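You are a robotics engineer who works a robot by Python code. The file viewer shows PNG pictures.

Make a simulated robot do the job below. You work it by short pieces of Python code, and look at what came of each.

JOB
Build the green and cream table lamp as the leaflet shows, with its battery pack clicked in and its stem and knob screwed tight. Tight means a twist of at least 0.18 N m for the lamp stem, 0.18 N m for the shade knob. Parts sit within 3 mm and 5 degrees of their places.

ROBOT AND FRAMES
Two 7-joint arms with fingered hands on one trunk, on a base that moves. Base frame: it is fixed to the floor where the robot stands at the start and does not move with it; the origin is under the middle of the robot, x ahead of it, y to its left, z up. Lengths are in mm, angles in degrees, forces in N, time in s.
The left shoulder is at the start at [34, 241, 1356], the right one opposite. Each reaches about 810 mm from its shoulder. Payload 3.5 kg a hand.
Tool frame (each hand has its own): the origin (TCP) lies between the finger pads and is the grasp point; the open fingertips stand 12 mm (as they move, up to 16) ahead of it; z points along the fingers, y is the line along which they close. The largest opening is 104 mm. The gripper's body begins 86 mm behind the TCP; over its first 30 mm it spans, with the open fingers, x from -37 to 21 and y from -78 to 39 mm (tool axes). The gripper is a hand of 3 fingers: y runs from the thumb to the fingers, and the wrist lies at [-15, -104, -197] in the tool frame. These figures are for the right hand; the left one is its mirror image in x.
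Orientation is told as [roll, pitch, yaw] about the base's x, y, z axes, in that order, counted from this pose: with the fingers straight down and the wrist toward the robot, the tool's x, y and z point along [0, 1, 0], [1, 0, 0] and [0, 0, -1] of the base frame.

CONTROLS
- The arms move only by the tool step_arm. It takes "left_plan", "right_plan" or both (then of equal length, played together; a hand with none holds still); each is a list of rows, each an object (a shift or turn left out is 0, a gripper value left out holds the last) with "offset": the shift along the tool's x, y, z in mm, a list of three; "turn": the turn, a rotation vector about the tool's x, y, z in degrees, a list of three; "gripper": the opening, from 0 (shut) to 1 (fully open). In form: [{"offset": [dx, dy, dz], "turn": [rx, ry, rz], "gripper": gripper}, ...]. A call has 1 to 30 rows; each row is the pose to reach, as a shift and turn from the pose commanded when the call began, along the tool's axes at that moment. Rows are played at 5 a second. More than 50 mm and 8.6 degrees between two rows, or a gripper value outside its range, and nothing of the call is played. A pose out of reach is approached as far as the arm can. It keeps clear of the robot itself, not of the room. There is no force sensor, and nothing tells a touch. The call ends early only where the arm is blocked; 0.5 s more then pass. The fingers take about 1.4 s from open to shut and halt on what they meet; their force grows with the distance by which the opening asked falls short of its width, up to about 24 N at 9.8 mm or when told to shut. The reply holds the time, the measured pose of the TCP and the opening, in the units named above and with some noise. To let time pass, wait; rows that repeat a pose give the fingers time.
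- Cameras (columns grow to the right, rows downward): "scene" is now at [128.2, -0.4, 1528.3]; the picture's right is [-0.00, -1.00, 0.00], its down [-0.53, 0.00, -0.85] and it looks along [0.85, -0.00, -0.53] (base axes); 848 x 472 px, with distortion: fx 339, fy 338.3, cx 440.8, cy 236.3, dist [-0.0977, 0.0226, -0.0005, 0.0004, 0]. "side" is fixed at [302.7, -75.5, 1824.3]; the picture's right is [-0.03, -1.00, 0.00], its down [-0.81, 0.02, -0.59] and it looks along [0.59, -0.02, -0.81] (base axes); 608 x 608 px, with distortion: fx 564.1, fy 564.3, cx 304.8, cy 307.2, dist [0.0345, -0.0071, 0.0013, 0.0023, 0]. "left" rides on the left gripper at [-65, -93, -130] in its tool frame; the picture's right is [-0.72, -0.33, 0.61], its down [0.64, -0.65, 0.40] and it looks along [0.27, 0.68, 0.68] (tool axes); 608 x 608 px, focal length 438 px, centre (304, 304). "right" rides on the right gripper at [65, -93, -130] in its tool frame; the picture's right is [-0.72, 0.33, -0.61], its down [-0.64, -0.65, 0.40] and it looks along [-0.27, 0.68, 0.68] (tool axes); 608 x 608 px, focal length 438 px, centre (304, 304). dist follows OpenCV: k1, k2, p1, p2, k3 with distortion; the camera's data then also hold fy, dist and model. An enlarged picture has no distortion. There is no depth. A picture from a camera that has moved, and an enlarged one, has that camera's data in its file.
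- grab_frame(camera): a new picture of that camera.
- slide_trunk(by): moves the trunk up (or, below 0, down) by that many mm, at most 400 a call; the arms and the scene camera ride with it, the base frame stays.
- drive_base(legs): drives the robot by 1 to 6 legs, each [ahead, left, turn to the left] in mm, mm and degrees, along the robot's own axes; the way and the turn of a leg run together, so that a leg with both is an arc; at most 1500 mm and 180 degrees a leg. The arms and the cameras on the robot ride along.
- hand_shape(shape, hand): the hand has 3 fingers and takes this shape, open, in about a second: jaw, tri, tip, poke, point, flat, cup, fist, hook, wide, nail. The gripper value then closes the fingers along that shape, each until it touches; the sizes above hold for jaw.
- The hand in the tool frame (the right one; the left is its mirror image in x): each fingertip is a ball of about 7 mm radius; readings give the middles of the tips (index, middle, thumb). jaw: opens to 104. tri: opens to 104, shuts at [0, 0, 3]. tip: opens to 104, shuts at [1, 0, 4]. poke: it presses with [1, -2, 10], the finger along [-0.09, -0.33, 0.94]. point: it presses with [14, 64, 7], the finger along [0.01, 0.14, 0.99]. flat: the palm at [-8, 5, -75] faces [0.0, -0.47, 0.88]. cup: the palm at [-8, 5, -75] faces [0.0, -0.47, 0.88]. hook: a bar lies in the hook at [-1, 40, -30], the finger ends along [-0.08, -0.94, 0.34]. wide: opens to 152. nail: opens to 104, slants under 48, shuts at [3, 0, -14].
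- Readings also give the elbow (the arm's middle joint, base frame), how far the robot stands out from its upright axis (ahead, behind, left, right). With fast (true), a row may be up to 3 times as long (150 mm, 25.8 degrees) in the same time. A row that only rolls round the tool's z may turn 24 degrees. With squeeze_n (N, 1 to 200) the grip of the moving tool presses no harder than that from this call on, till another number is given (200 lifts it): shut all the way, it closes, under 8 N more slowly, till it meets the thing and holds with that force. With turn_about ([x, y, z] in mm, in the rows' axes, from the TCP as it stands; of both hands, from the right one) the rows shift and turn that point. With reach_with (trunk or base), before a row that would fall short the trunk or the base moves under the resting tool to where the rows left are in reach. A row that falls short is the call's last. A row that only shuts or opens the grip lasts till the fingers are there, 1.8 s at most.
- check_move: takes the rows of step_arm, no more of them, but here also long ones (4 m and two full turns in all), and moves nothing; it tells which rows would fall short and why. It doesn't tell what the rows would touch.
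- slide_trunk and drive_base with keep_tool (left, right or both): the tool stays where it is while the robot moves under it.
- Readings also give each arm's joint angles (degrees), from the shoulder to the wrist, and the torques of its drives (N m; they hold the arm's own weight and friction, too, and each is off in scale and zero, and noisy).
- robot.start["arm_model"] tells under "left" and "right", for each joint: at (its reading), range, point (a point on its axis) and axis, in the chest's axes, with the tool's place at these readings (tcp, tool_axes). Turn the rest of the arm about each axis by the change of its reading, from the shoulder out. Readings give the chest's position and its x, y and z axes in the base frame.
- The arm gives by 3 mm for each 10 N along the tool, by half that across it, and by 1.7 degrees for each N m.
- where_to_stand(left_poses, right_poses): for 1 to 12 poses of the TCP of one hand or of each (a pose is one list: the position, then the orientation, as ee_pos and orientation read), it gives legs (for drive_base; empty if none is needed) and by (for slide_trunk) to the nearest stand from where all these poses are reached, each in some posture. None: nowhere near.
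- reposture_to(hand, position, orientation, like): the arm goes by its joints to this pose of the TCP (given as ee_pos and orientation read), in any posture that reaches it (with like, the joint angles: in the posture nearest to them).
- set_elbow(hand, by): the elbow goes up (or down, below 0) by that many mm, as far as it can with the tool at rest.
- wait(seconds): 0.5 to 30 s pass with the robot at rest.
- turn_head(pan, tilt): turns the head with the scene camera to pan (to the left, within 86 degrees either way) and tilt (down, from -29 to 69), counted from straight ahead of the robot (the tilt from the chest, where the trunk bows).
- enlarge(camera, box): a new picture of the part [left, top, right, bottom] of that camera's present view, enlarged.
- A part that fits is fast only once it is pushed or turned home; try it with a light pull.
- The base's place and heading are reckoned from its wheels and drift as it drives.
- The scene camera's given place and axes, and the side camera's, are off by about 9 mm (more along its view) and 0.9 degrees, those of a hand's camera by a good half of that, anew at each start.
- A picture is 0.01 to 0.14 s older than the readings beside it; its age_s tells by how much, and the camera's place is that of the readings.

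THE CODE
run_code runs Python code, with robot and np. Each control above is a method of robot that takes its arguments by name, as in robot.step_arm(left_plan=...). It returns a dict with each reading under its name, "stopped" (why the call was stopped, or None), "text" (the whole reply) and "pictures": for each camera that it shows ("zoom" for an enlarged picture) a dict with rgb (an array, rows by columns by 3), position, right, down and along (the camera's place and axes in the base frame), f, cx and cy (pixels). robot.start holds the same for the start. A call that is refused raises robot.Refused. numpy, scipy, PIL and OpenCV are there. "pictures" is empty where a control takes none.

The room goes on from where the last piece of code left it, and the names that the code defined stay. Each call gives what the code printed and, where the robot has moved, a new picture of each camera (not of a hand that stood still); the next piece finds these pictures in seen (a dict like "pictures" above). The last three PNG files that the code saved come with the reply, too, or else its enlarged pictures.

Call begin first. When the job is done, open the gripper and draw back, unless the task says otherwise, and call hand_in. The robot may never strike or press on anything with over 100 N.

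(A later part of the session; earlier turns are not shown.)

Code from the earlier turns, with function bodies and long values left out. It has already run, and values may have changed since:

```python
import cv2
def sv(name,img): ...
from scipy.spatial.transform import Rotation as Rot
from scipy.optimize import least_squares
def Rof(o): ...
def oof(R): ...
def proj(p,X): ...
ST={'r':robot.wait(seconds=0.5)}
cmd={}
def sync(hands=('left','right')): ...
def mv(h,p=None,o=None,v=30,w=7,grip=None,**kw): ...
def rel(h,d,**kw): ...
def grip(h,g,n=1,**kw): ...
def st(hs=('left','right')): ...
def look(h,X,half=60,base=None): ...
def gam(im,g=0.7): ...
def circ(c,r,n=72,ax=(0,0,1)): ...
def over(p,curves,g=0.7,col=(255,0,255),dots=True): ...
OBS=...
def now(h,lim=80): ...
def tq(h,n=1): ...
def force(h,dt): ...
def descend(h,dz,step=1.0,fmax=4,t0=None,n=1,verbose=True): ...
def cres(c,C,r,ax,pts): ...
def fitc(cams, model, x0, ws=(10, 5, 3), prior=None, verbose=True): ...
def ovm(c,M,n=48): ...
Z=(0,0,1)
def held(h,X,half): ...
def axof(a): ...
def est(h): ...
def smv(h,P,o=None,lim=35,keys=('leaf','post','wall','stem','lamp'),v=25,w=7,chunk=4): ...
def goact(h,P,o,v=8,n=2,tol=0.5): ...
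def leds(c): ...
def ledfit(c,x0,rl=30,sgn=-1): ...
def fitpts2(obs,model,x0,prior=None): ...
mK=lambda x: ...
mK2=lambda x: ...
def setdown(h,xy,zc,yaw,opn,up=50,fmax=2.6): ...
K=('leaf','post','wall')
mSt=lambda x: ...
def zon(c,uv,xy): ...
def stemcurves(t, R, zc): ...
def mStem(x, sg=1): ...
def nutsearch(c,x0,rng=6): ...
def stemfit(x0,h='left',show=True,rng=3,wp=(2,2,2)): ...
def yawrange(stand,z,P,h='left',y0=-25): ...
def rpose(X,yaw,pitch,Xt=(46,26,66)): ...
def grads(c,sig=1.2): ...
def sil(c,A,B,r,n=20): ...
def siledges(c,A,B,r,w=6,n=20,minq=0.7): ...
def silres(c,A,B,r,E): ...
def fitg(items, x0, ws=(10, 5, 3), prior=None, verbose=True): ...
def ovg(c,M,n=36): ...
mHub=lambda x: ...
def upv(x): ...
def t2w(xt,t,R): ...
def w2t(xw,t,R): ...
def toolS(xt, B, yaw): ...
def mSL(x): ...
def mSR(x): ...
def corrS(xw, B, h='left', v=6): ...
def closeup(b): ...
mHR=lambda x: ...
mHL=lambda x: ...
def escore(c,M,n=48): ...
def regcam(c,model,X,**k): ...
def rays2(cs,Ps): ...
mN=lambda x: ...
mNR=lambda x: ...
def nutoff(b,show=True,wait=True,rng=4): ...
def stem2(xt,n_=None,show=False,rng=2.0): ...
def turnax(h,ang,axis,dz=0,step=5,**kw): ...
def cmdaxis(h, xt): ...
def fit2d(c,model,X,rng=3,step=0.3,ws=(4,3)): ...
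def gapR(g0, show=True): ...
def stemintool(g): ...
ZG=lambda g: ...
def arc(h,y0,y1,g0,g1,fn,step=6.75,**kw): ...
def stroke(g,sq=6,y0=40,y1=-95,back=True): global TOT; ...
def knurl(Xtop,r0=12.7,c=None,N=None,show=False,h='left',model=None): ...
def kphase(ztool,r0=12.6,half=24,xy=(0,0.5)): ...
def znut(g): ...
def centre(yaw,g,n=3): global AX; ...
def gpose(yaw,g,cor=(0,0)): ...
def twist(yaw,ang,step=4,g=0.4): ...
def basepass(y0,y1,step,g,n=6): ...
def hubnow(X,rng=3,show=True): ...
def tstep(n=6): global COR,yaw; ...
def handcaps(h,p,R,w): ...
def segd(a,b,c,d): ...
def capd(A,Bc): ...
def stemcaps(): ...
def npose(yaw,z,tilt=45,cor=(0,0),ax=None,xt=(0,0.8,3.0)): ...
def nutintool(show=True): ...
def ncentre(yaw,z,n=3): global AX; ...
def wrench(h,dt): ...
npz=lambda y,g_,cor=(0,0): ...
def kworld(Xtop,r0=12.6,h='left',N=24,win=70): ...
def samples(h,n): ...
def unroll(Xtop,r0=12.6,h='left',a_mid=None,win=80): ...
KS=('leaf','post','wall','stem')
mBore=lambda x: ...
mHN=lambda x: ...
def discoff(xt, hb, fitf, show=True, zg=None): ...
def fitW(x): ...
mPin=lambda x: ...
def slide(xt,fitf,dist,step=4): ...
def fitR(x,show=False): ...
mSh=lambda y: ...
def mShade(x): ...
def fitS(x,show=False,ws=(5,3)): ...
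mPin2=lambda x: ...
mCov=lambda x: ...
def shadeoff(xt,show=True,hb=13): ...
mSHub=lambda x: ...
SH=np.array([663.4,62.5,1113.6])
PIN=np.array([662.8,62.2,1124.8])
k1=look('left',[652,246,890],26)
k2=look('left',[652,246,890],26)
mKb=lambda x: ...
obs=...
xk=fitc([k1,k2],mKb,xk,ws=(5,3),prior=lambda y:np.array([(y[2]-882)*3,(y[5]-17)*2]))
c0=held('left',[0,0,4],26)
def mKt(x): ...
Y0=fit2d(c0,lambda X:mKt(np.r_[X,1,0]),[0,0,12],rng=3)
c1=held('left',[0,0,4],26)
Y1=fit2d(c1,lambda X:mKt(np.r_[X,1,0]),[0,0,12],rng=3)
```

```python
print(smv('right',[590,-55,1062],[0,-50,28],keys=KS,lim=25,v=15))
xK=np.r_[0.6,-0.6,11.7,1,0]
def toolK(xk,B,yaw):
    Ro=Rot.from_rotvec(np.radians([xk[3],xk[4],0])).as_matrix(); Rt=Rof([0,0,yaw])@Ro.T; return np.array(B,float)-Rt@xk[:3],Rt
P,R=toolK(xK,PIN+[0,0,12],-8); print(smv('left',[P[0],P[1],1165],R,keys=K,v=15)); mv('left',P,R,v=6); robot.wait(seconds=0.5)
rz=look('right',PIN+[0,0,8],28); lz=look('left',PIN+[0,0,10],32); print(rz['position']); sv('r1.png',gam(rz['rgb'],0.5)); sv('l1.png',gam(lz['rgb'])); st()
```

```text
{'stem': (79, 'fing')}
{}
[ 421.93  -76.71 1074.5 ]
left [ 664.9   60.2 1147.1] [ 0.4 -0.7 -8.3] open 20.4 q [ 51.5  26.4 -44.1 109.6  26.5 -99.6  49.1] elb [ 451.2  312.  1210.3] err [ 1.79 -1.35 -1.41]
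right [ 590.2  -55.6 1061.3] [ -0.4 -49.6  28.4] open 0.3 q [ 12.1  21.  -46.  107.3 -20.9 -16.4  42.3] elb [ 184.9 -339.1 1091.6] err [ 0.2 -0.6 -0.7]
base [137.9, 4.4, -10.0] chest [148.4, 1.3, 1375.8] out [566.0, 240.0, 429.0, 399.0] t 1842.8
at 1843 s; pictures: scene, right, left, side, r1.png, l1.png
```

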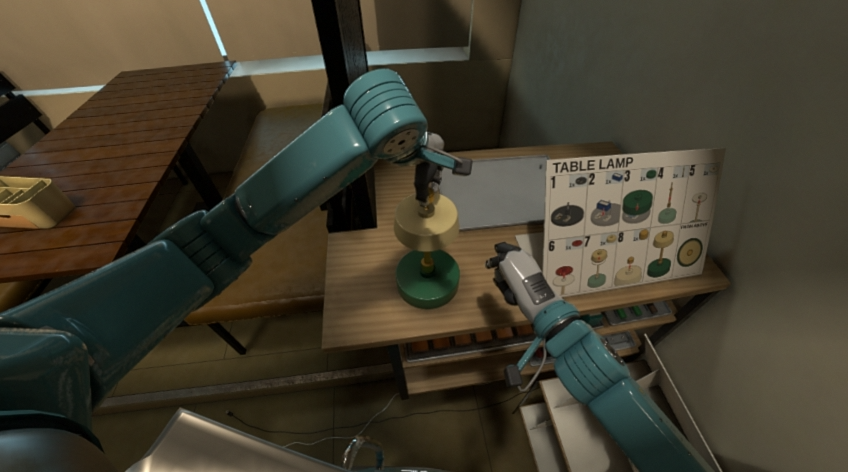

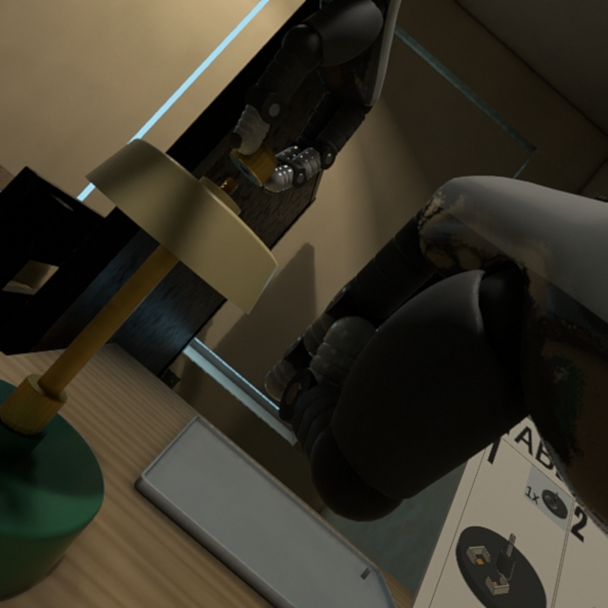

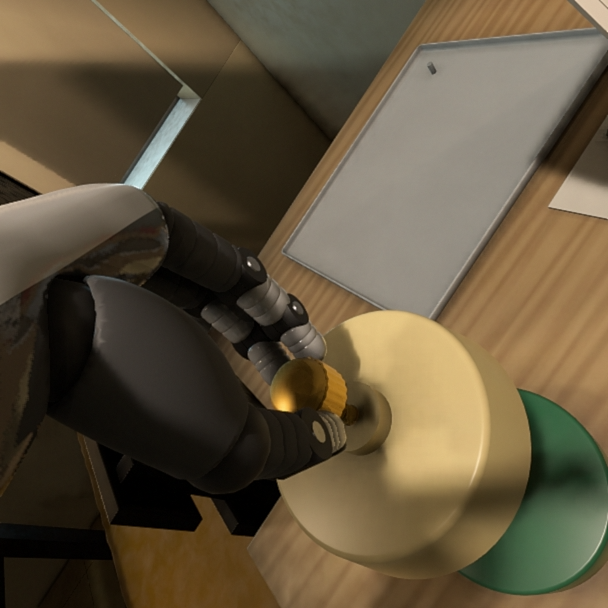

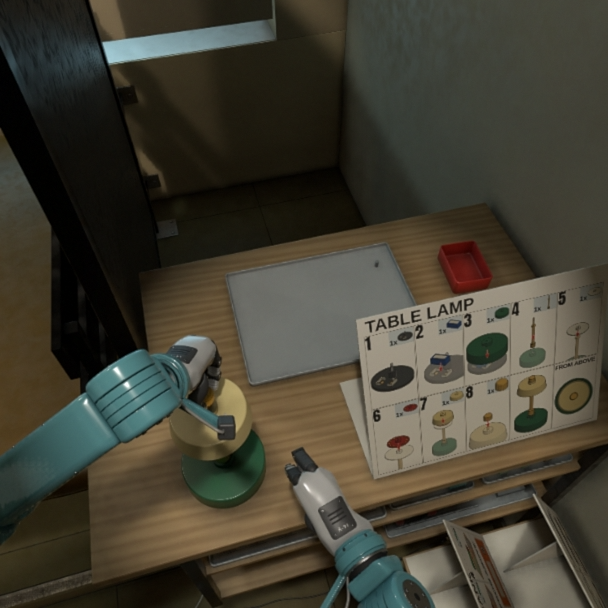

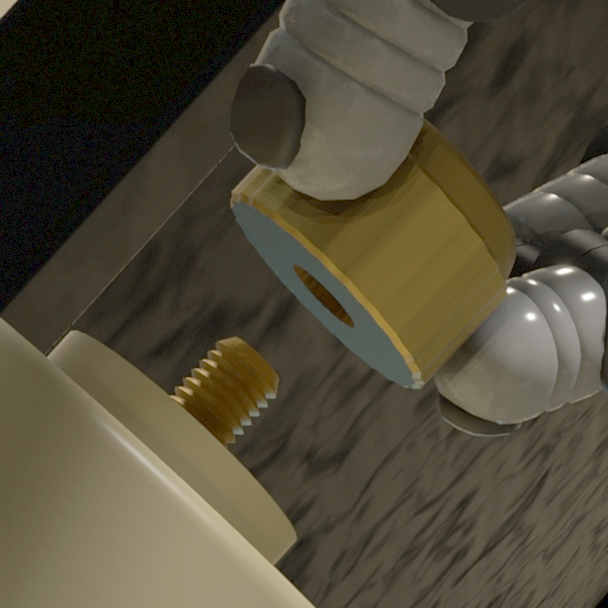

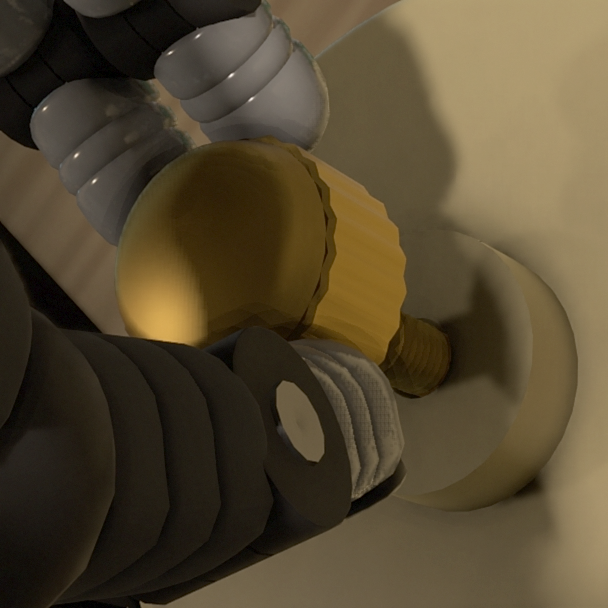

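```python
mRegR=lambda x:([(x-[0,0,0.1],3.0,Z,'near'),(x-PIN+SH,15,Z,'near')],[(x-[0,0,7],x-[0,0,2],3.7),(x-PIN+SH-[0,0,4],x-PIN+SH-[0,0,0.5],15)])
mRegL=lambda x:([(x,15,Z,'near'),(x-[0,0,10],15,Z,'near')],[])
def mKR(x):
    u=upv(x); b=x[:3]; return ([(b,x[5],u,'far'),(b+0.6*u,13.2,u,'near'),(b,x[6],u,None)],[])
def mKL(x):
    u=upv(x); b=x[:3]; return ([(b+0.5*u,13.2,u,'near'),(b+13.4*u,13.2,u,'near'),(b+16*u,11.7,u,'far')],[])
rz2,s2=regcam(rz,mRegR,PIN,rng=2.4); lz2,s1=regcam(lz,mRegL,SH,rng=2.4); print(s1,s2)
obs=[(rz2,0,[(240,228),(280,285),(330,335),(385,378)]),(rz2,1,[(260,195),(300,225),(345,268),(395,330),(420,375)]),(rz2,2,[(294,265),(330,288),(354,325),(315,297)])]
obsL=[(lz2,0,[(380,205),(402,245),(406,290),(397,330)]),(lz2,1,[(300,152),(327,195),(335,235),(325,295)]),(lz2,2,[(116,280),(135,200),(190,150)])]
f=lambda y:np.concatenate([cres(c,*mKR(y)[0][i][:3],np.array(p,float)) for c,i,p in obs]+[cres(c,*mKL(y)[0][i][:3],np.array(p,float)) for c,i,p in obsL])
s=least_squares(f,np.r_[PIN+[0,0,11],0.1,0.1,12.6,4.2]); print(s.x,np.round(s.fun,1))
xkw=fitg([(rz2,mKR),(lz2,mKL)],s.x,ws=(5,3)); print(xkw[:3]-PIN)
a_=mKR(xkw);b_=mRegR(PIN); sv('r1.png',over(rz2,[circ(C,r,36,ax) for C,r,ax,arc in a_[0]+b_[0]],g=0.5)); a_=mKL(xkw);b_=mRegL(SH); sv('l1.png',ovg(lz2,(a_[0]+b_[0],[])))
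```

```text
[ 0.39 -0.05  0.24] [ 0.02  0.17 -0.57]
[ 664.68   62.39 1134.96    3.02   -0.33   14.83    4.43] [-0.2  3.1  1.  -2.8  1.2  1.1  1.3 -0.6 -1.4  1.  -0.8 -1.4  2.3 -0.5 -1.8 -2.3 -2.1  0.5  1.7 -0.7 -3.  -1.1 -6.3 -2.9]
fit [664.93, 62.38, 1134.69, 2.52, -1.12, 12.95, 4.18] n [[40, 42, 90], [29, 26, 24]] med 0.44
[2.13 0.18 9.89]
at 1843 s; pictures: r1.png, l1.png
```

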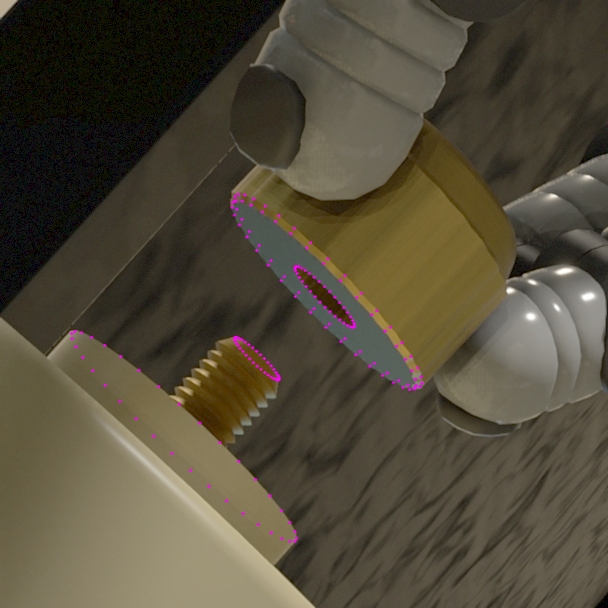

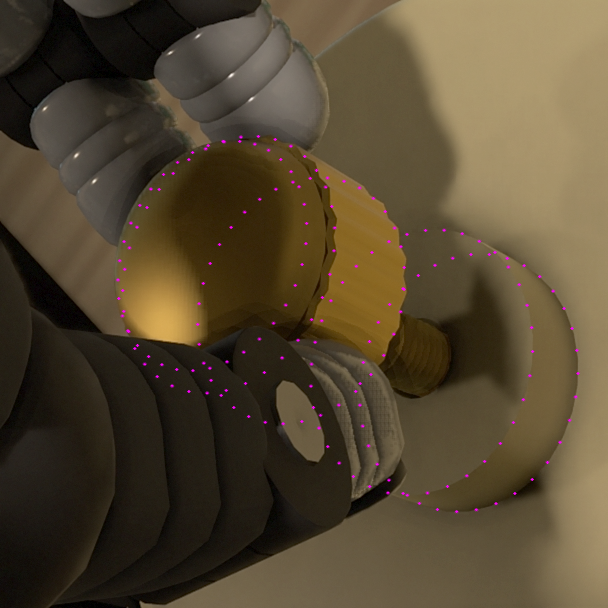

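```python
def mKR(x):
    u=upv(x); b=x[:3]; return ([(b,12.95,u,'far'),(b+0.5*u,13.35,u,'near'),(b,4.2,u,None)],[])
def mKL(x):
    u=upv(x); b=x[:3]; return ([(b+0.5*u,13.35,u,'near'),(b+13.3*u,13.3,u,'near'),(b+16*u,11.9,u,'far')],[])
def knoboff(x,show=True,rng=2.4,bore=True):
    robot.wait(seconds=0.5); x=np.array(x,float)
    rz,s2=regcam(look('right',PIN+[0,0,2],28),mRegR,PIN,rng=2.1); lz,s1=regcam(look('left',PIN+[0,0,4],32),mRegL,SH,rng=2.1)
    Yr=fit2d(rz,lambda X:mKR(np.r_[X,x[3:]]),x[:3],rng=rng); Yl=fit2d(lz,lambda X:mKL(np.r_[X,x[3:]]),x[:3],rng=rng)
    X,res=rays2([lz,rz],[Yl,Yr]); y=fitg([(rz,mKR),(lz,mKL)],np.r_[X,x[3:]],ws=(5,3),verbose=False)
    print('knob-pin',np.round(y[:3]-PIN,2),'tilt',np.round(y[3:],1),res,np.round(s1,1),np.round(s2,1))
    if show: a_=mKR(y);b_=mRegR(PIN); sv('r1.png',over(rz,[circ(C,r,36,ax) for C,r,ax,arc in a_[0]+b_[0]],g=0.5)); a_=mKL(y);b_=mRegL(SH); sv('l1.png',ovg(lz,(a_[0]+b_[0],[])))
    return y
xkw=knoboff(xkw[:5])
corrS(xkw,PIN+[0,0,3.5],v=4); xkw=knoboff(np.r_[PIN+[0,0,3.5],0.01,0.01])
for i in range(3):
    e=xkw[:3]-PIN
    if np.abs(e[:2]).max()<0.3: break
    d=np.r_[-0.6*e[:2],0]; rel('left',d); xkw=knoboff(xkw+np.r_[d,0,0])
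```

```text
knob-pin [ 2.1   0.17 10.  ] tilt [ 2.3 -1. ] [0.14, 0.14] [ 0.5 -0.1  0.3] [ 0.   0.1 -0.6]
knob-pin [-0.35  0.45  3.64] tilt [-0.1 -0.1] [0.08, 0.08] [ 0.1 -0.4 -0.1] [-0.   0.2 -0.5]
knob-pin [ 0.3  -0.07  3.31] tilt [-1.5  1.9] [0.14, 0.14] [-0.  -0.3 -0.1] [-0.   0.2 -0.6]
knob-pin [ 0.17 -0.03  3.28] tilt [-1.5  1.9] [0.06, 0.06] [-0.   0.1 -0. ] [-0.   0.3 -0.6]
at 1847 s; pictures: scene, left, side, r1.png, l1.png
```

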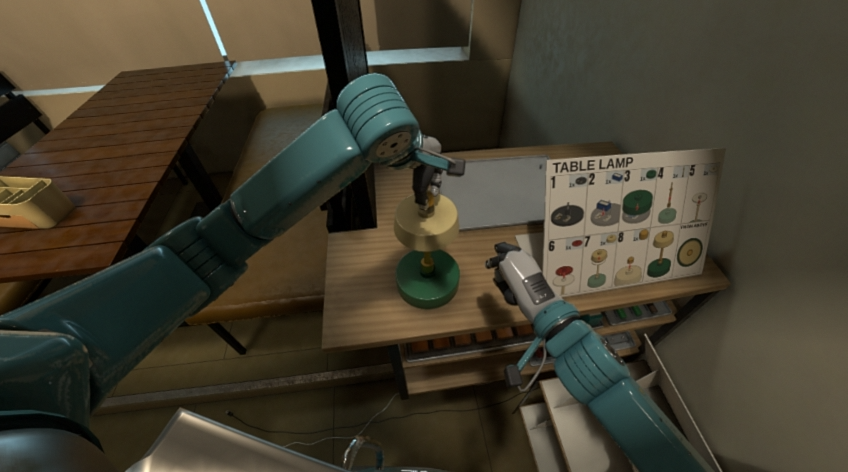

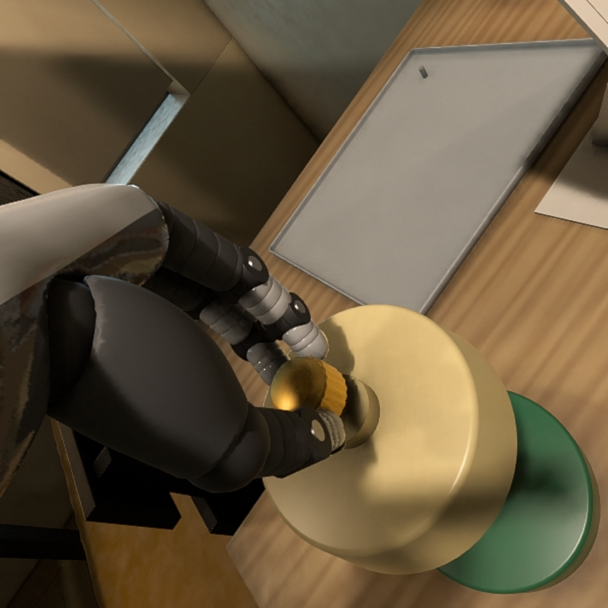

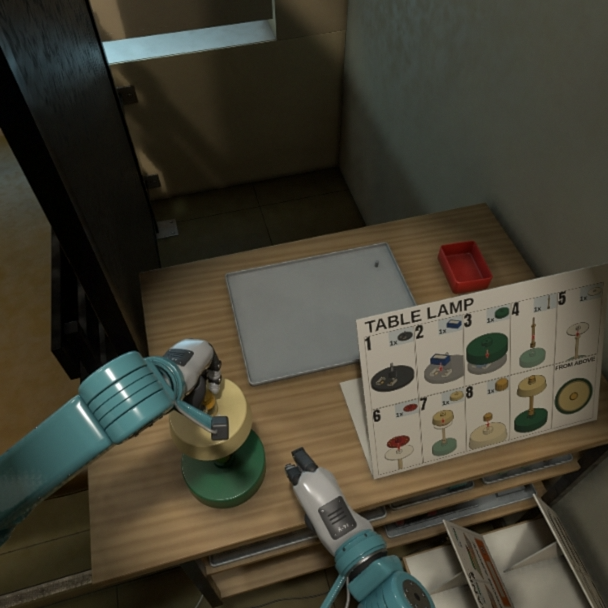

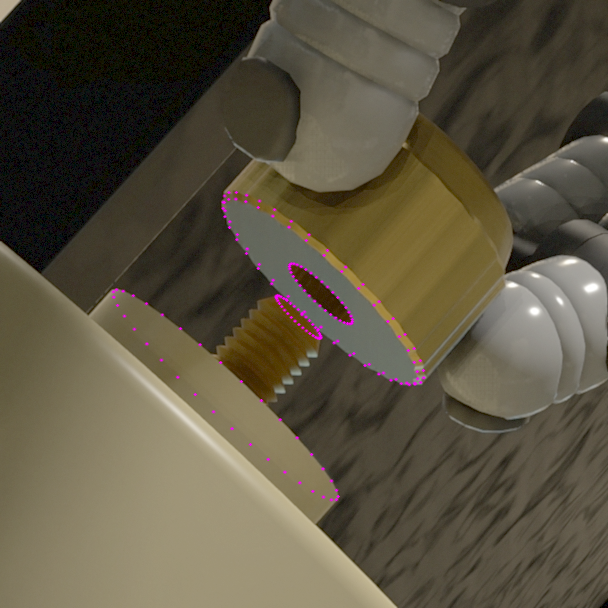

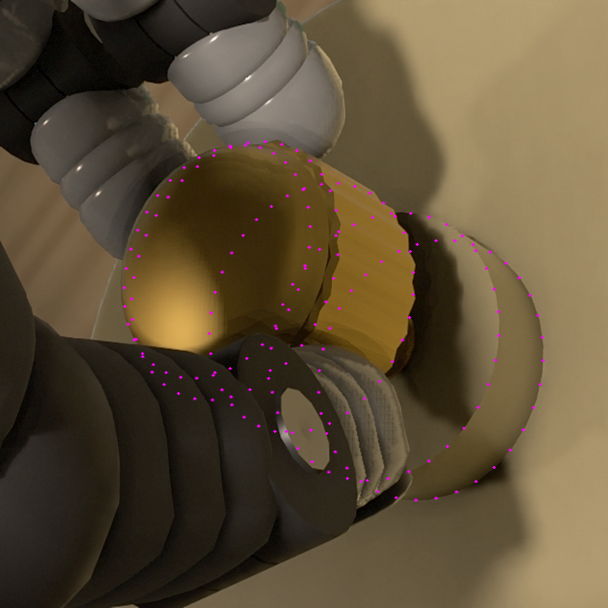

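```python
def facefit(x,show=True):
    rz=look('right',x[:3],22); im=cv2.GaussianBlur(gam(rz['rgb'],0.5).astype(np.float32),(0,0),1.2); u=upv(x)
    e=np.cross(u,x[:3]-rz['position']); e/=np.linalg.norm(e)
    seeds=[proj(rz,x[:3]+s*8.5*e) for s in(1,-1)]; col=np.mean([im[int(v),int(u_)] for u_,v in seeds],0)
    M=(np.linalg.norm(im-col,axis=2)<16).astype(np.uint8); n,lab=cv2.connectedComponents(M); keep=np.isin(lab,[lab[int(v),int(u_)] for u_,v in seeds])&(M>0)
    cs,_=cv2.findContours(keep.astype(np.uint8),cv2.RETR_EXTERNAL,cv2.CHAIN_APPROX_NONE); pts=np.vstack([c_[:,0] for c_ in cs])+0.5
    d=x[:3]-rz['position']; d/=np.linalg.norm(d)
    s=least_squares(lambda y:np.r_[cres(rz,y[:3],y[5],upv(y),pts[::3]),((y[:3]-x[:3])@d)*30],np.r_[x,12.9],loss='cauchy',f_scale=1.5); print('face',np.round(s.x[:3]-PIN,2),np.round(s.x[3:],2),col)
    if show: sv('k.png',over(rz,[circ(s.x[:3],s.x[5],48,upv(s.x))],g=0.5))
    return s.x[:5]
xf=facefit(xkw); robot.wait(seconds=1); xf=facefit(xkw); print(ST['r']['left_fingertips'],oof(est('left')[1]))
```

```text
face [ 0.25 -0.38  3.82] [-0.85  1.19 12.69] [101.44 105.72  93.91]
face [ 0.09 -0.17  3.99] [ 1.01  0.4  12.55] [92.5  97.22 88.32]
[[-8.6, 15.5, 4.4], [9.8, 18.1, 3.1], [-0.5, -17.8, 3.3]] [-2.22 -0.2  -8.17]
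at 1848 s; pictures: scene, side, k.png
```

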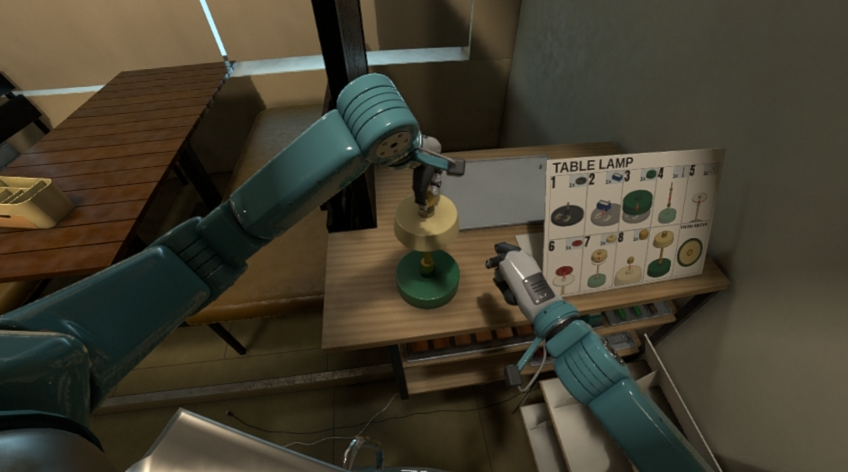

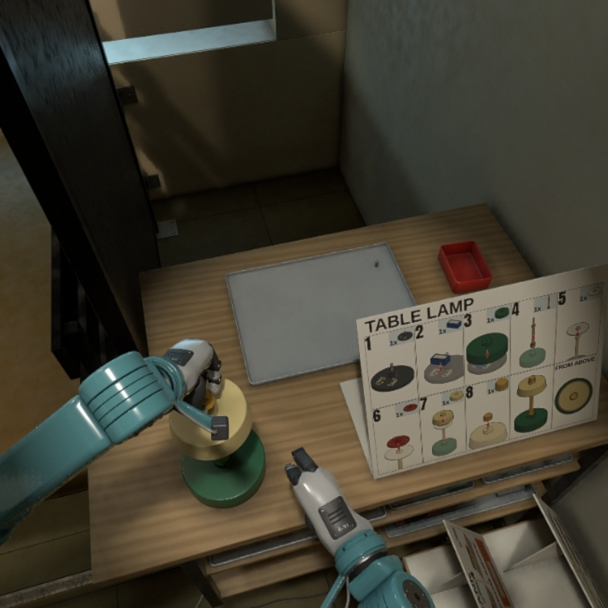

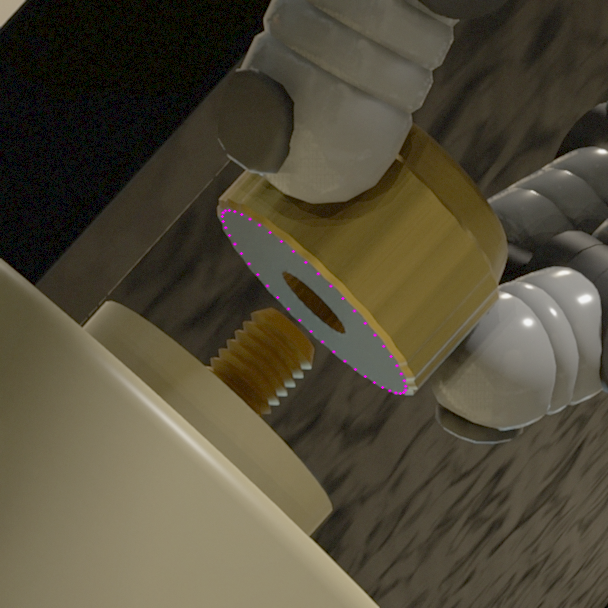

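```python
T0=tq('left',4); xkw=knoboff(np.r_[xkw[:3],0.01,0.5])
for i in range(13):
    e=xkw[:3]-PIN; d=np.r_[-0.5*e[:2]*(np.abs(e[:2])>0.2)*(e[2]>0.3),-0.8]
    rel('left',d); F=force('left',tq('left',2)-T0); print('cmd',np.round(cmd['left'][0],1),'F',np.round(F,1),end=' ')
    xkw=knoboff(np.r_[xkw[:3]+d*[1,1,0.8],0.5*xkw[3:]],rng=1.8)
    if -F[2]>2.2 or F[2]>2.0 or np.abs(xkw[3:]).max()>4 or np.linalg.norm((xkw[:3]-PIN)[:2])>1.6: break
```

```text
knob-pin [-0.06  0.35  3.55] tilt [-0.5  0.5] [0.1, 0.1] [-0.  -0.3 -0.1] [-0.   0.3 -0.6]
cmd [ 661.3   61.5 1141.3] F [-0.2 -0.1  0.6] knob-pin [ 0.16 -0.64  3.38] tilt [-0.5  0.5] [0.13, 0.13] [-0.1 -0.1 -0.1] [-0.   0.2 -0.5]
cmd [ 661.3   61.8 1140.5] F [-0.4  0.1  0.4] knob-pin [-0.04  0.32  2.  ] tilt [-0.5  0.5] [0.11, 0.11] [ 0.5 -0.   0.3] [-0.   0.3 -0.5]
cmd [ 661.3   61.7 1139.7] F [-0.4  0.3  0.8] knob-pin [ 0.27 -0.07  1.3 ] tilt [-0.4  0.6] [0.12, 0.12] [0.4 0.4 0.4] [-0.   0.3 -0.6]
cmd [ 661.2   61.7 1138.9] F [ 0.5 -0.2 -0.6] knob-pin [ 0.28 -0.02  0.07] tilt [-0.5  0.6] [0.11, 0.11] [-0.1  0.5  0.1] [-0.   0.3 -0.5]
cmd [ 661.2   61.7 1138.1] F [ 0.3 -0.2 -0.5] knob-pin [ 0.3  -0.05 -1.19] tilt [-0.5  0.6] [0.03, 0.03] [0.6 0.5 0.5] [ 0.   0.2 -0.6]
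cmd [ 661.2   61.7 1137.3] F [-0.1  0.1  0.2] knob-pin [ 0.2  -0.05 -1.18] tilt [-0.5  0.6] [0.12, 0.12] [0.6 0.5 0.5] [-0.   0.3 -0.6]
cmd [ 661.2   61.7 1136.5] F [ 0.4 -0.3 -0.4] knob-pin [ 1.21  0.01 -2.32] tilt [-1.2 -1.1] [0.28, 0.28] [0.3 0.5 0.4] [-0.1  0.3 -0.5]
cmd [ 661.2   61.7 1135.7] F [ 0.7 -0.2 -0.8] knob-pin [ 1.28 -0.17 -3.51] tilt [-1.6 -1.2] [0.16, 0.16] [ 0.2 -0.1  0.1] [-0.   0.2 -0.5]
cmd [ 661.2   61.7 1134.9] F [-0.2 -0.1  0.5] knob-pin [ 1.35 -0.01 -3.46] tilt [-1.5 -1.5] [0.61, 0.61] [ 0.2 -0.1  0.1] [-0.1  0.3 -0.5]
cmd [ 661.2   61.7 1134.1] F [ 0.8 -0.2 -0.4] knob-pin [ 1.2   0.48 -4.73] tilt [-0.5 -1.4] [0.34, 0.34] [0.7 0.6 0.7] [-0.   0.3 -0.6]
cmd [ 661.2   61.7 1133.3] F [1.3 0.1 0.7] knob-pin [-0.05 -0.01 -6.36] tilt [-0.2  0.3] [0.18, 0.18] [0.1 0.2 0.1] [-0.1  0.3 -0.6]
cmd [ 661.2   61.7 1132.5] F [1.4 0.2 1.1] knob-pin [-0.04 -0.04 -6.36] tilt [-0.2  0.3] [0.12, 0.12] [-0.   0.2  0. ] [-0.   0.2 -0.5]
cmd [ 661.2   61.7 1131.7] F [ 2.7 -1.3  0.3] knob-pin [ 0.65  0.22 -6.74] tilt [ 0.6 -0.7] [0.1, 0.1] [0.  0.4 0.2] [ 0.1  0.1 -0.5]
at 1869 s; pictures: scene, left, side, r1.png, l1.png
```

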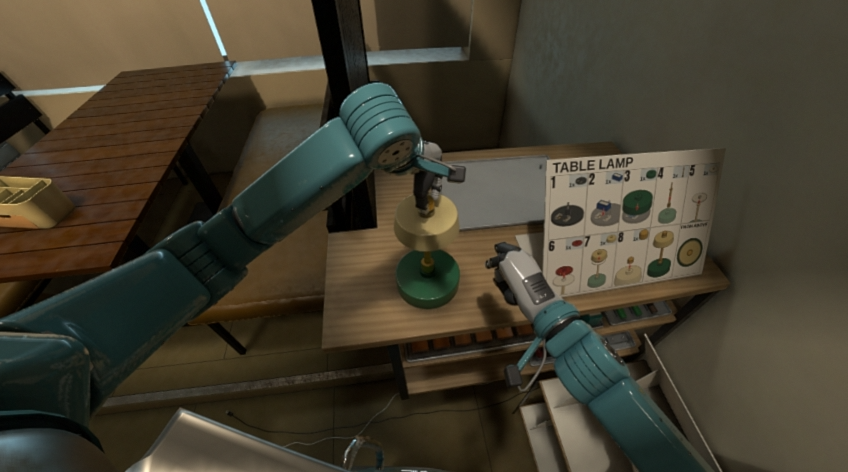

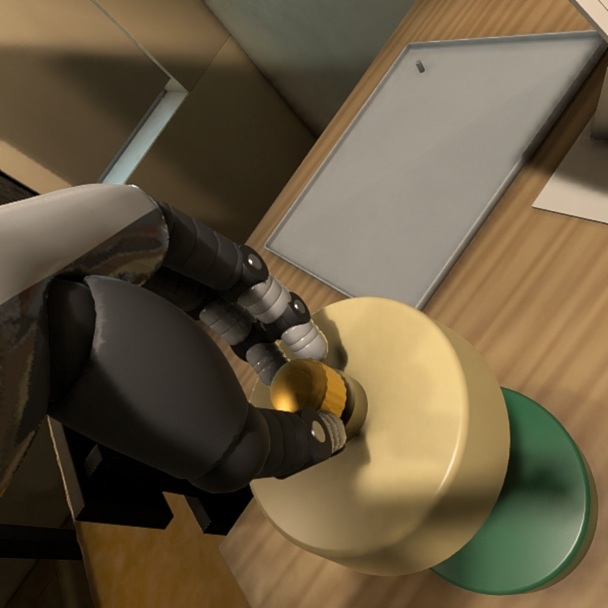

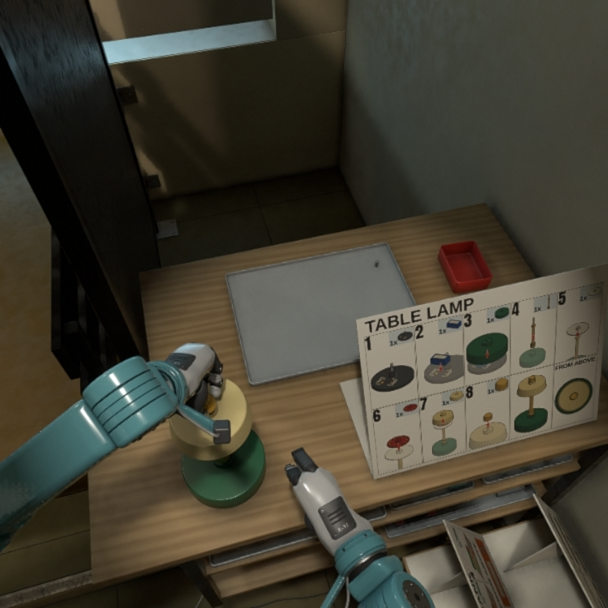

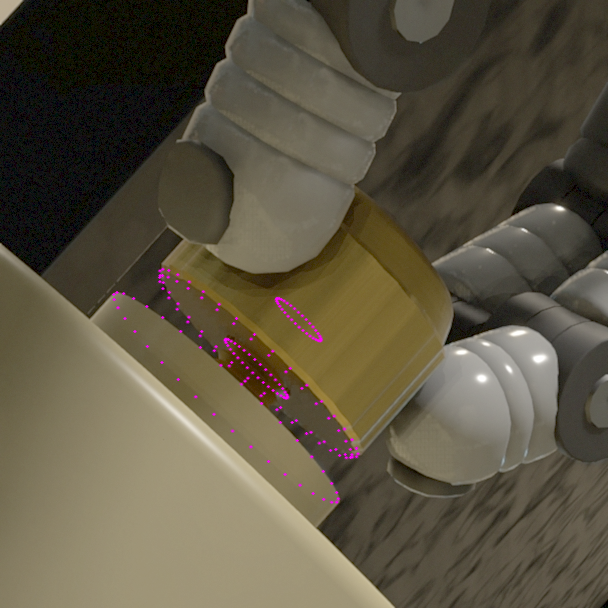

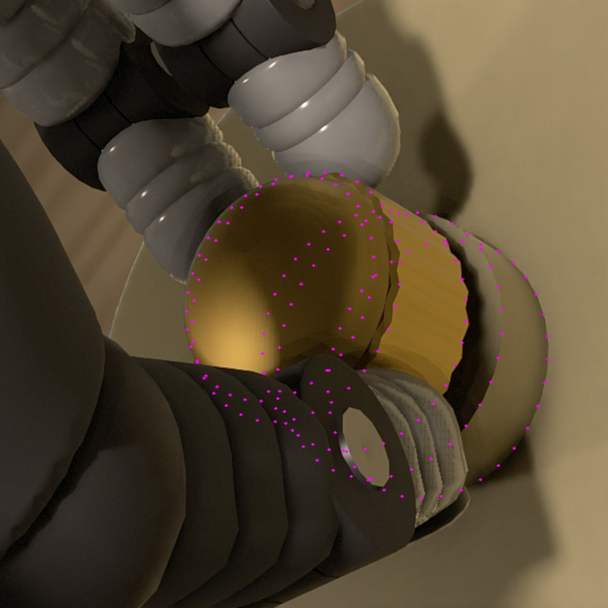

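```python
rel('left',[-0.7,0.3,0.3]); print(force('left',tq('left',4)-T0))
def gapK(g0,show=True):
    rz,s2=regcam(look('right',SH+[0,0,6],26),lambda x:(mRegR(x)[0][1:],mRegR(x)[1][1:]),PIN,rng=2.1)
    m=lambda X:([(X+[0,0,0.5],13.35,Z,'near')],[(X+[0,0,0.8],X+[0,0,4],13.45)])
    Y=fit2d(rz,m,np.r_[PIN[:2],SH[2]+g0],rng=1.2,step=0.2,ws=(3,3)); o=rz['position']; d=Y-o
    t=((PIN-o)[:2]@d[:2])/(d[:2]@d[:2]); P=o+t*d
    if show: sv('r1.png',over(rz,[circ(C,r,36,ax) for C,r,ax,arc in m(Y)[0]+mRegR(PIN)[0][1:]],g=0.5))
    print('gap %.2f lat %.2f'%(P[2]-SH[2],np.linalg.norm((P-PIN)[:2])),'reg',np.round(s2,1)); return P[2]-SH[2]
gk=gapK(4.7)
AXK=PIN[:2]+np.mean([(cmd['left'][0]-est('left')[0])[:2] for i in range(3)],0); print(AXK,cmd['left'][0])
for i in range(3):
    turnax('left',-30,AXK,dz=-0.1); gk=gapK(gk); print(oof(cmd['left'][1]),cmd['left'][0],est('left')[0],ST['r']['left_opening'],now('left'))
T1=tq('left',4); rel('left',[0,0,1.0]); print(force('left',tq('left',3)-T1)); rel('left',[0,0,0.7]); print(force('left',tq('left',3)-T1)); gk=gapK(gk)
rel('left',[0,0,-1.7]); gk=gapK(gk)
```

```text
[ 0.36 -0.22  0.22]
gap 4.13 lat 0.05 reg [-0.1  0.4 -0.5]
[660.74  64.21] [ 660.46   61.98 1131.96]
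gap 4.03 lat 0.25 reg [-0.3  0.7 -0.4]
[ -2.4   -0.29 -37.97] [ 659.37   62.42 1131.86] [ 661.74   60.5  1130.76] 19.2 {'stem': (48, 'fing')}
gap 3.94 lat 0.06 reg [-0.2  0.4 -0.1]
[ -2.4   -0.29 -67.97] [ 658.66   63.34 1131.76] [ 660.69   61.52 1131.09] 19.7 {'stem': (47, 'fing')}
gap 3.86 lat 0.26 reg [-0.2  0.3 -0.1]
[ -2.4   -0.29 -97.97] [ 658.5    64.49 1131.66] [ 661.27   62.29 1130.59] 19.8 {'post': (68, 'fore'), 'stem': (47, 'fing')}
[0.13 0.56 2.22]
[0.11 0.15 1.28]
gap 3.84 lat 0.26 reg [-0.2  0.3 -0.2]
gap 3.84 lat 0.16 reg [-0.2  0.3 -0.2]
at 1880 s; pictures: scene, left, side, r1.png
```

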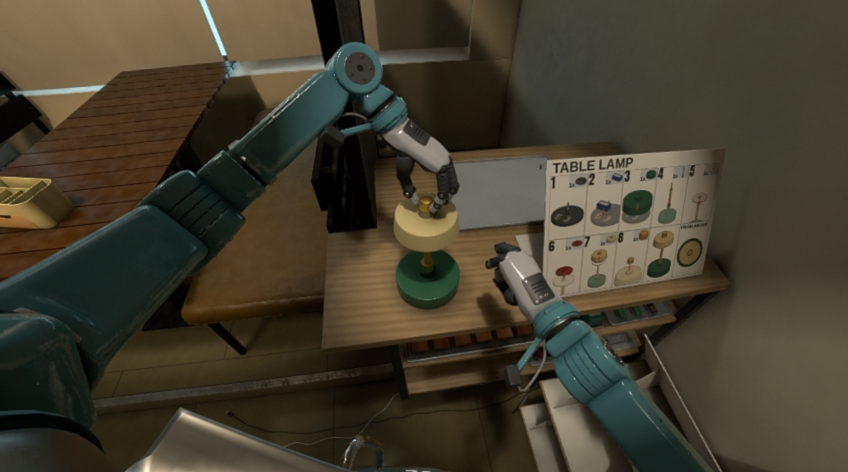

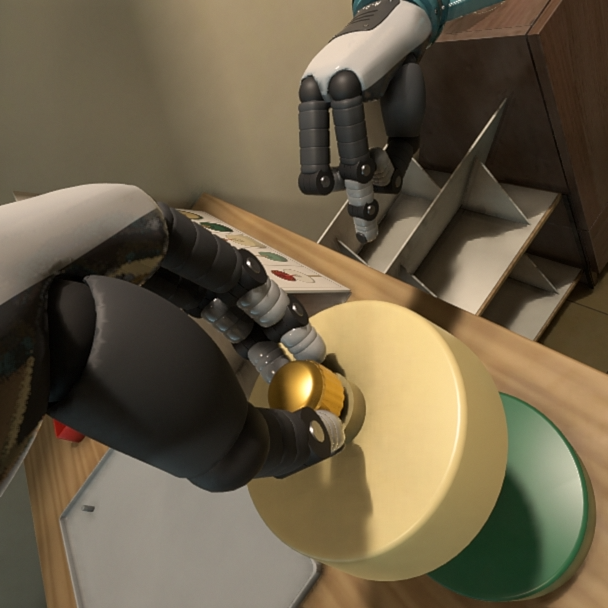

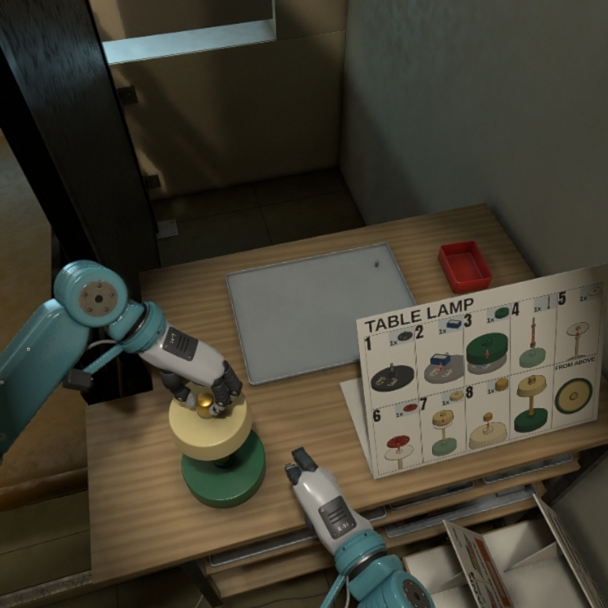

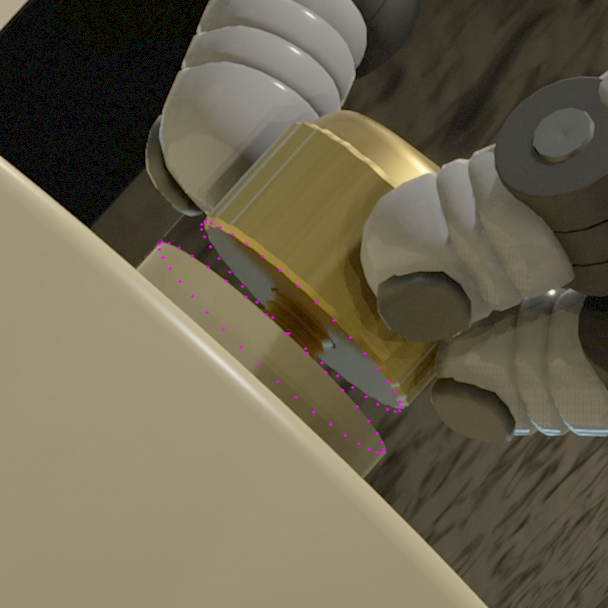

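```python
grip('left',0.25); grip('left',0.38); robot.wait(seconds=0.5); sync(('left',)); gk=gapK(gk)
AXK=PIN[:2].copy(); ZK=[10.8]; KT=np.array([0,-0.2,0])
def kpose(yaw,g,cor=(0,0)):
    R=Rof([0,0,yaw]); return np.array([AXK[0]+cor[0],AXK[1]+cor[1],SH[2]+g+ZK[0]])-R@KT,R
def knobintool(g,show=True):
    robot.wait(seconds=0.5); c=look('left',SH+[0,0,8],30); t,R=c['tool']; zb=SH[2]+g
    m=lambda X:(mKL(np.r_[X,0,0])[0]+[(X-[0,0,g],15,Z,'near'),(X-[0,0,g+10],15,Z,'near')],[])
    Y=fit2d(c,m,np.r_[PIN[:2],zb],rng=3); o=c['position']; d=Y-o; P=o+d*(zb-o[2])/d[2]
    if show: sv('l1.png',ovg(c,m(Y)))
    return R.T@(P-t),P
E=[]
for yaw in (-100,-75,-50,-25,0):
    mv('left',*kpose(yaw,gk),w=7); x,P=knobintool(gk); e=(cmd['left'][1]@(x-KT))[:2]; E.append(e); print(yaw,np.round(x,2),np.round(P,1),'corr',e,now('left'),np.round(ST['r']['left_joint angles']))
print(np.mean(E,0))
```

```text
gap 3.83 lat 0.25 reg [-0.3  0.7 -0.1]
-100 [ 0.25 -0.35 10.42] [ 663.    61.  1117.4] corr [0.28 0.1 ] {'post': (73, 'fore'), 'stem': (44, 'fing')} [ 60.  27. -42.  75.  85. -89. -55.]
-75 [-0.41 -2.03  9.47] [ 662.6   62.7 1117.4] corr [-0.87  1.66] {'stem': (44, 'fing')} [ 54.  32. -41.  90.  73. -80. -26.]
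-50 [-0.61 -1.76 10.88] [ 662.2   61.6 1117.4] corr [-1.47  0.8 ] {'stem': (45, 'fing')} [ 51.  34. -41. 101.  56. -78.   5.]
-25 [ 0.48 -1.28 11.16] [ 662.5   62.4 1117.4] corr [-0.77  0.89] {'stem': (45, 'fing')} [ 50.  31. -43. 108.  37. -87.  34.]
0 [-0.09 -1.73 10.7 ] [ 661.9   61.7 1117.4] corr [-1.53 -0.09] {'stem': (45, 'fing')} [  50.   24.  -45.  108.   22. -102.   56.]
[-0.87  0.67]
at 1891 s; pictures: scene, left, side, r1.png, l1.png
```

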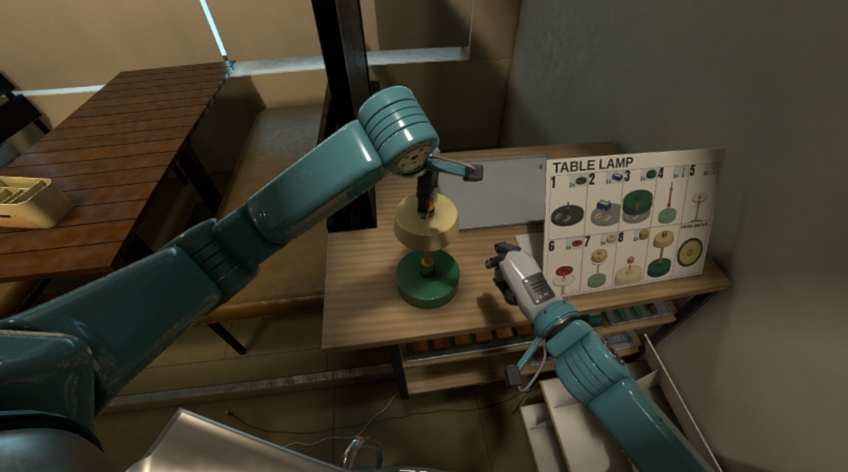

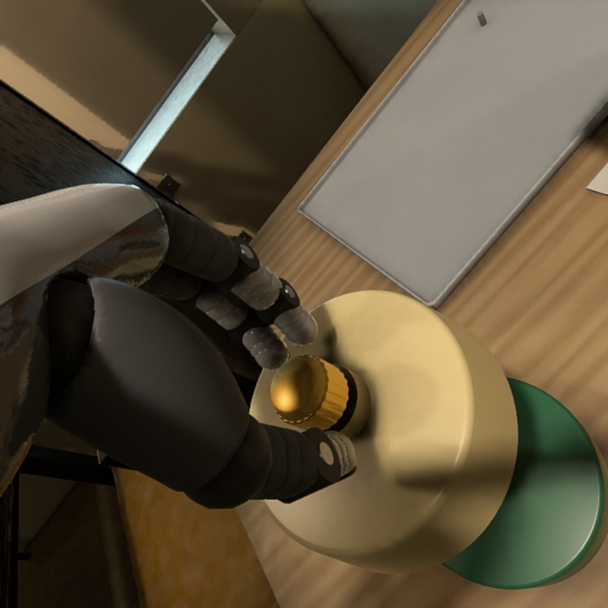

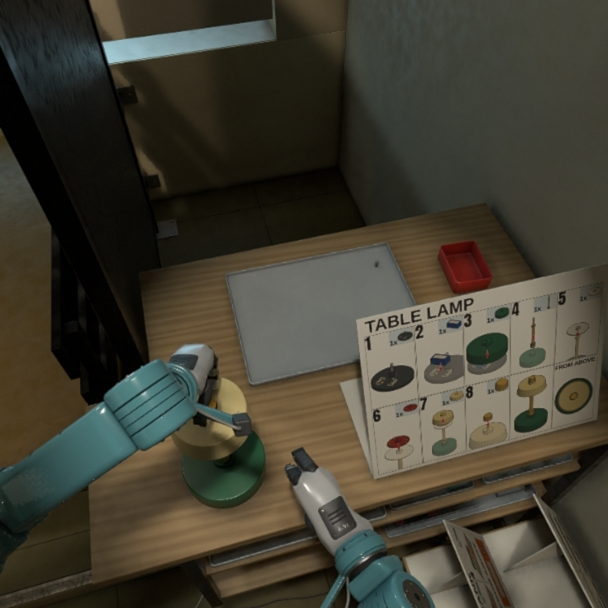

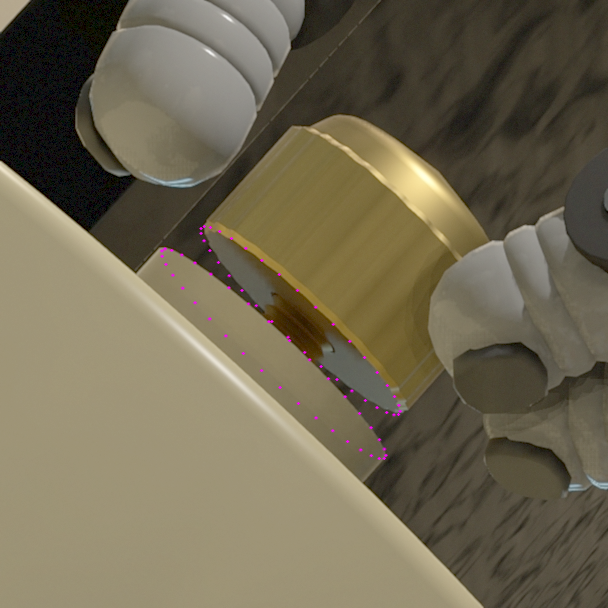

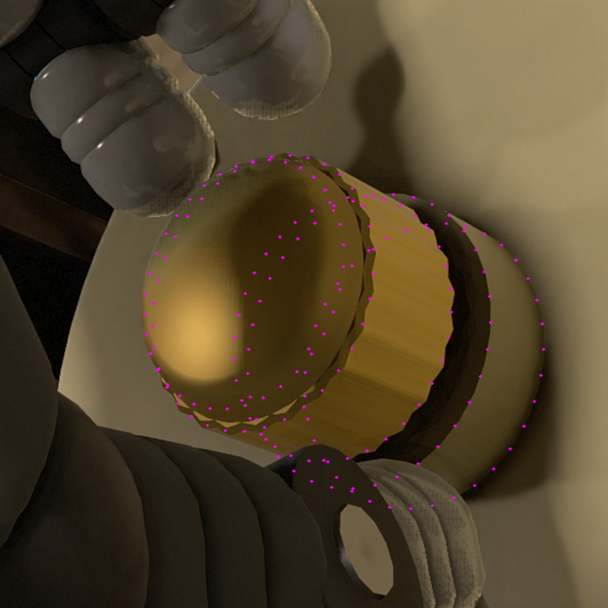

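```python
KT=np.array([0,0.8,0]); TOTK=90
def kstroke(g,sq=5,y0=0,y1=-100,back=True):
    global TOTK
    grip('left',0.0,n=2,squeeze_n=sq); o=ST['r']['left_opening']
    g1=max(0,g-1.2*(y0-y1)/360)
    arc('left',y0,y1,g,g1,kpose); TOTK+=y0-y1
    if ST['fail']: raise RuntimeError('short')
    grip('left',0.38); print('tot',TOTK,'open',o,end=' '); g2=gapK(g1)
    if back:
        arc('left',y1,y0,max(g2,0),max(g2,0),kpose,step=8.4)
        if ST['fail']: raise RuntimeError('short')
    return g2
mv('left',*kpose(0,gk))
for i in range(4): gk=kstroke(gk)
print(knobintool(gk)); st(('left',))
```

```text
tot 190 open 20.7 gap 3.52 lat 0.09 reg [ 0.1  0.1 -0.8]
tot 290 open 19.3 gap 3.20 lat 0.04 reg [-0.1  0.4 -0.7]
tot 390 open 22.4 gap 2.91 lat 0.13 reg [ 0.   0.2 -0.6]
tot 490 open 19.2 gap 2.58 lat 0.18 reg [ 0.   0.1 -0.5]
(array([-0.04, -0.9 , 10.73]), array([ 662.59,   61.84, 1116.18]))
left [ 663.2   61.5 1127. ] [-0.4 -0.3  0.2] open 40.0 q [  53.4   27.8  -50.6  108.4   25.4 -100.    61. ] elb [ 453.7  311.2 1215.3] err [ 1.2  -0.7   0.02]
base [137.9, 4.4, -10.0] chest [147.8, 0.3, 1374.1] out [571.0, 240.0, 433.0, 399.0] t 1927.3
at 1928 s; pictures: scene, left, side, r1.png, l1.png
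```

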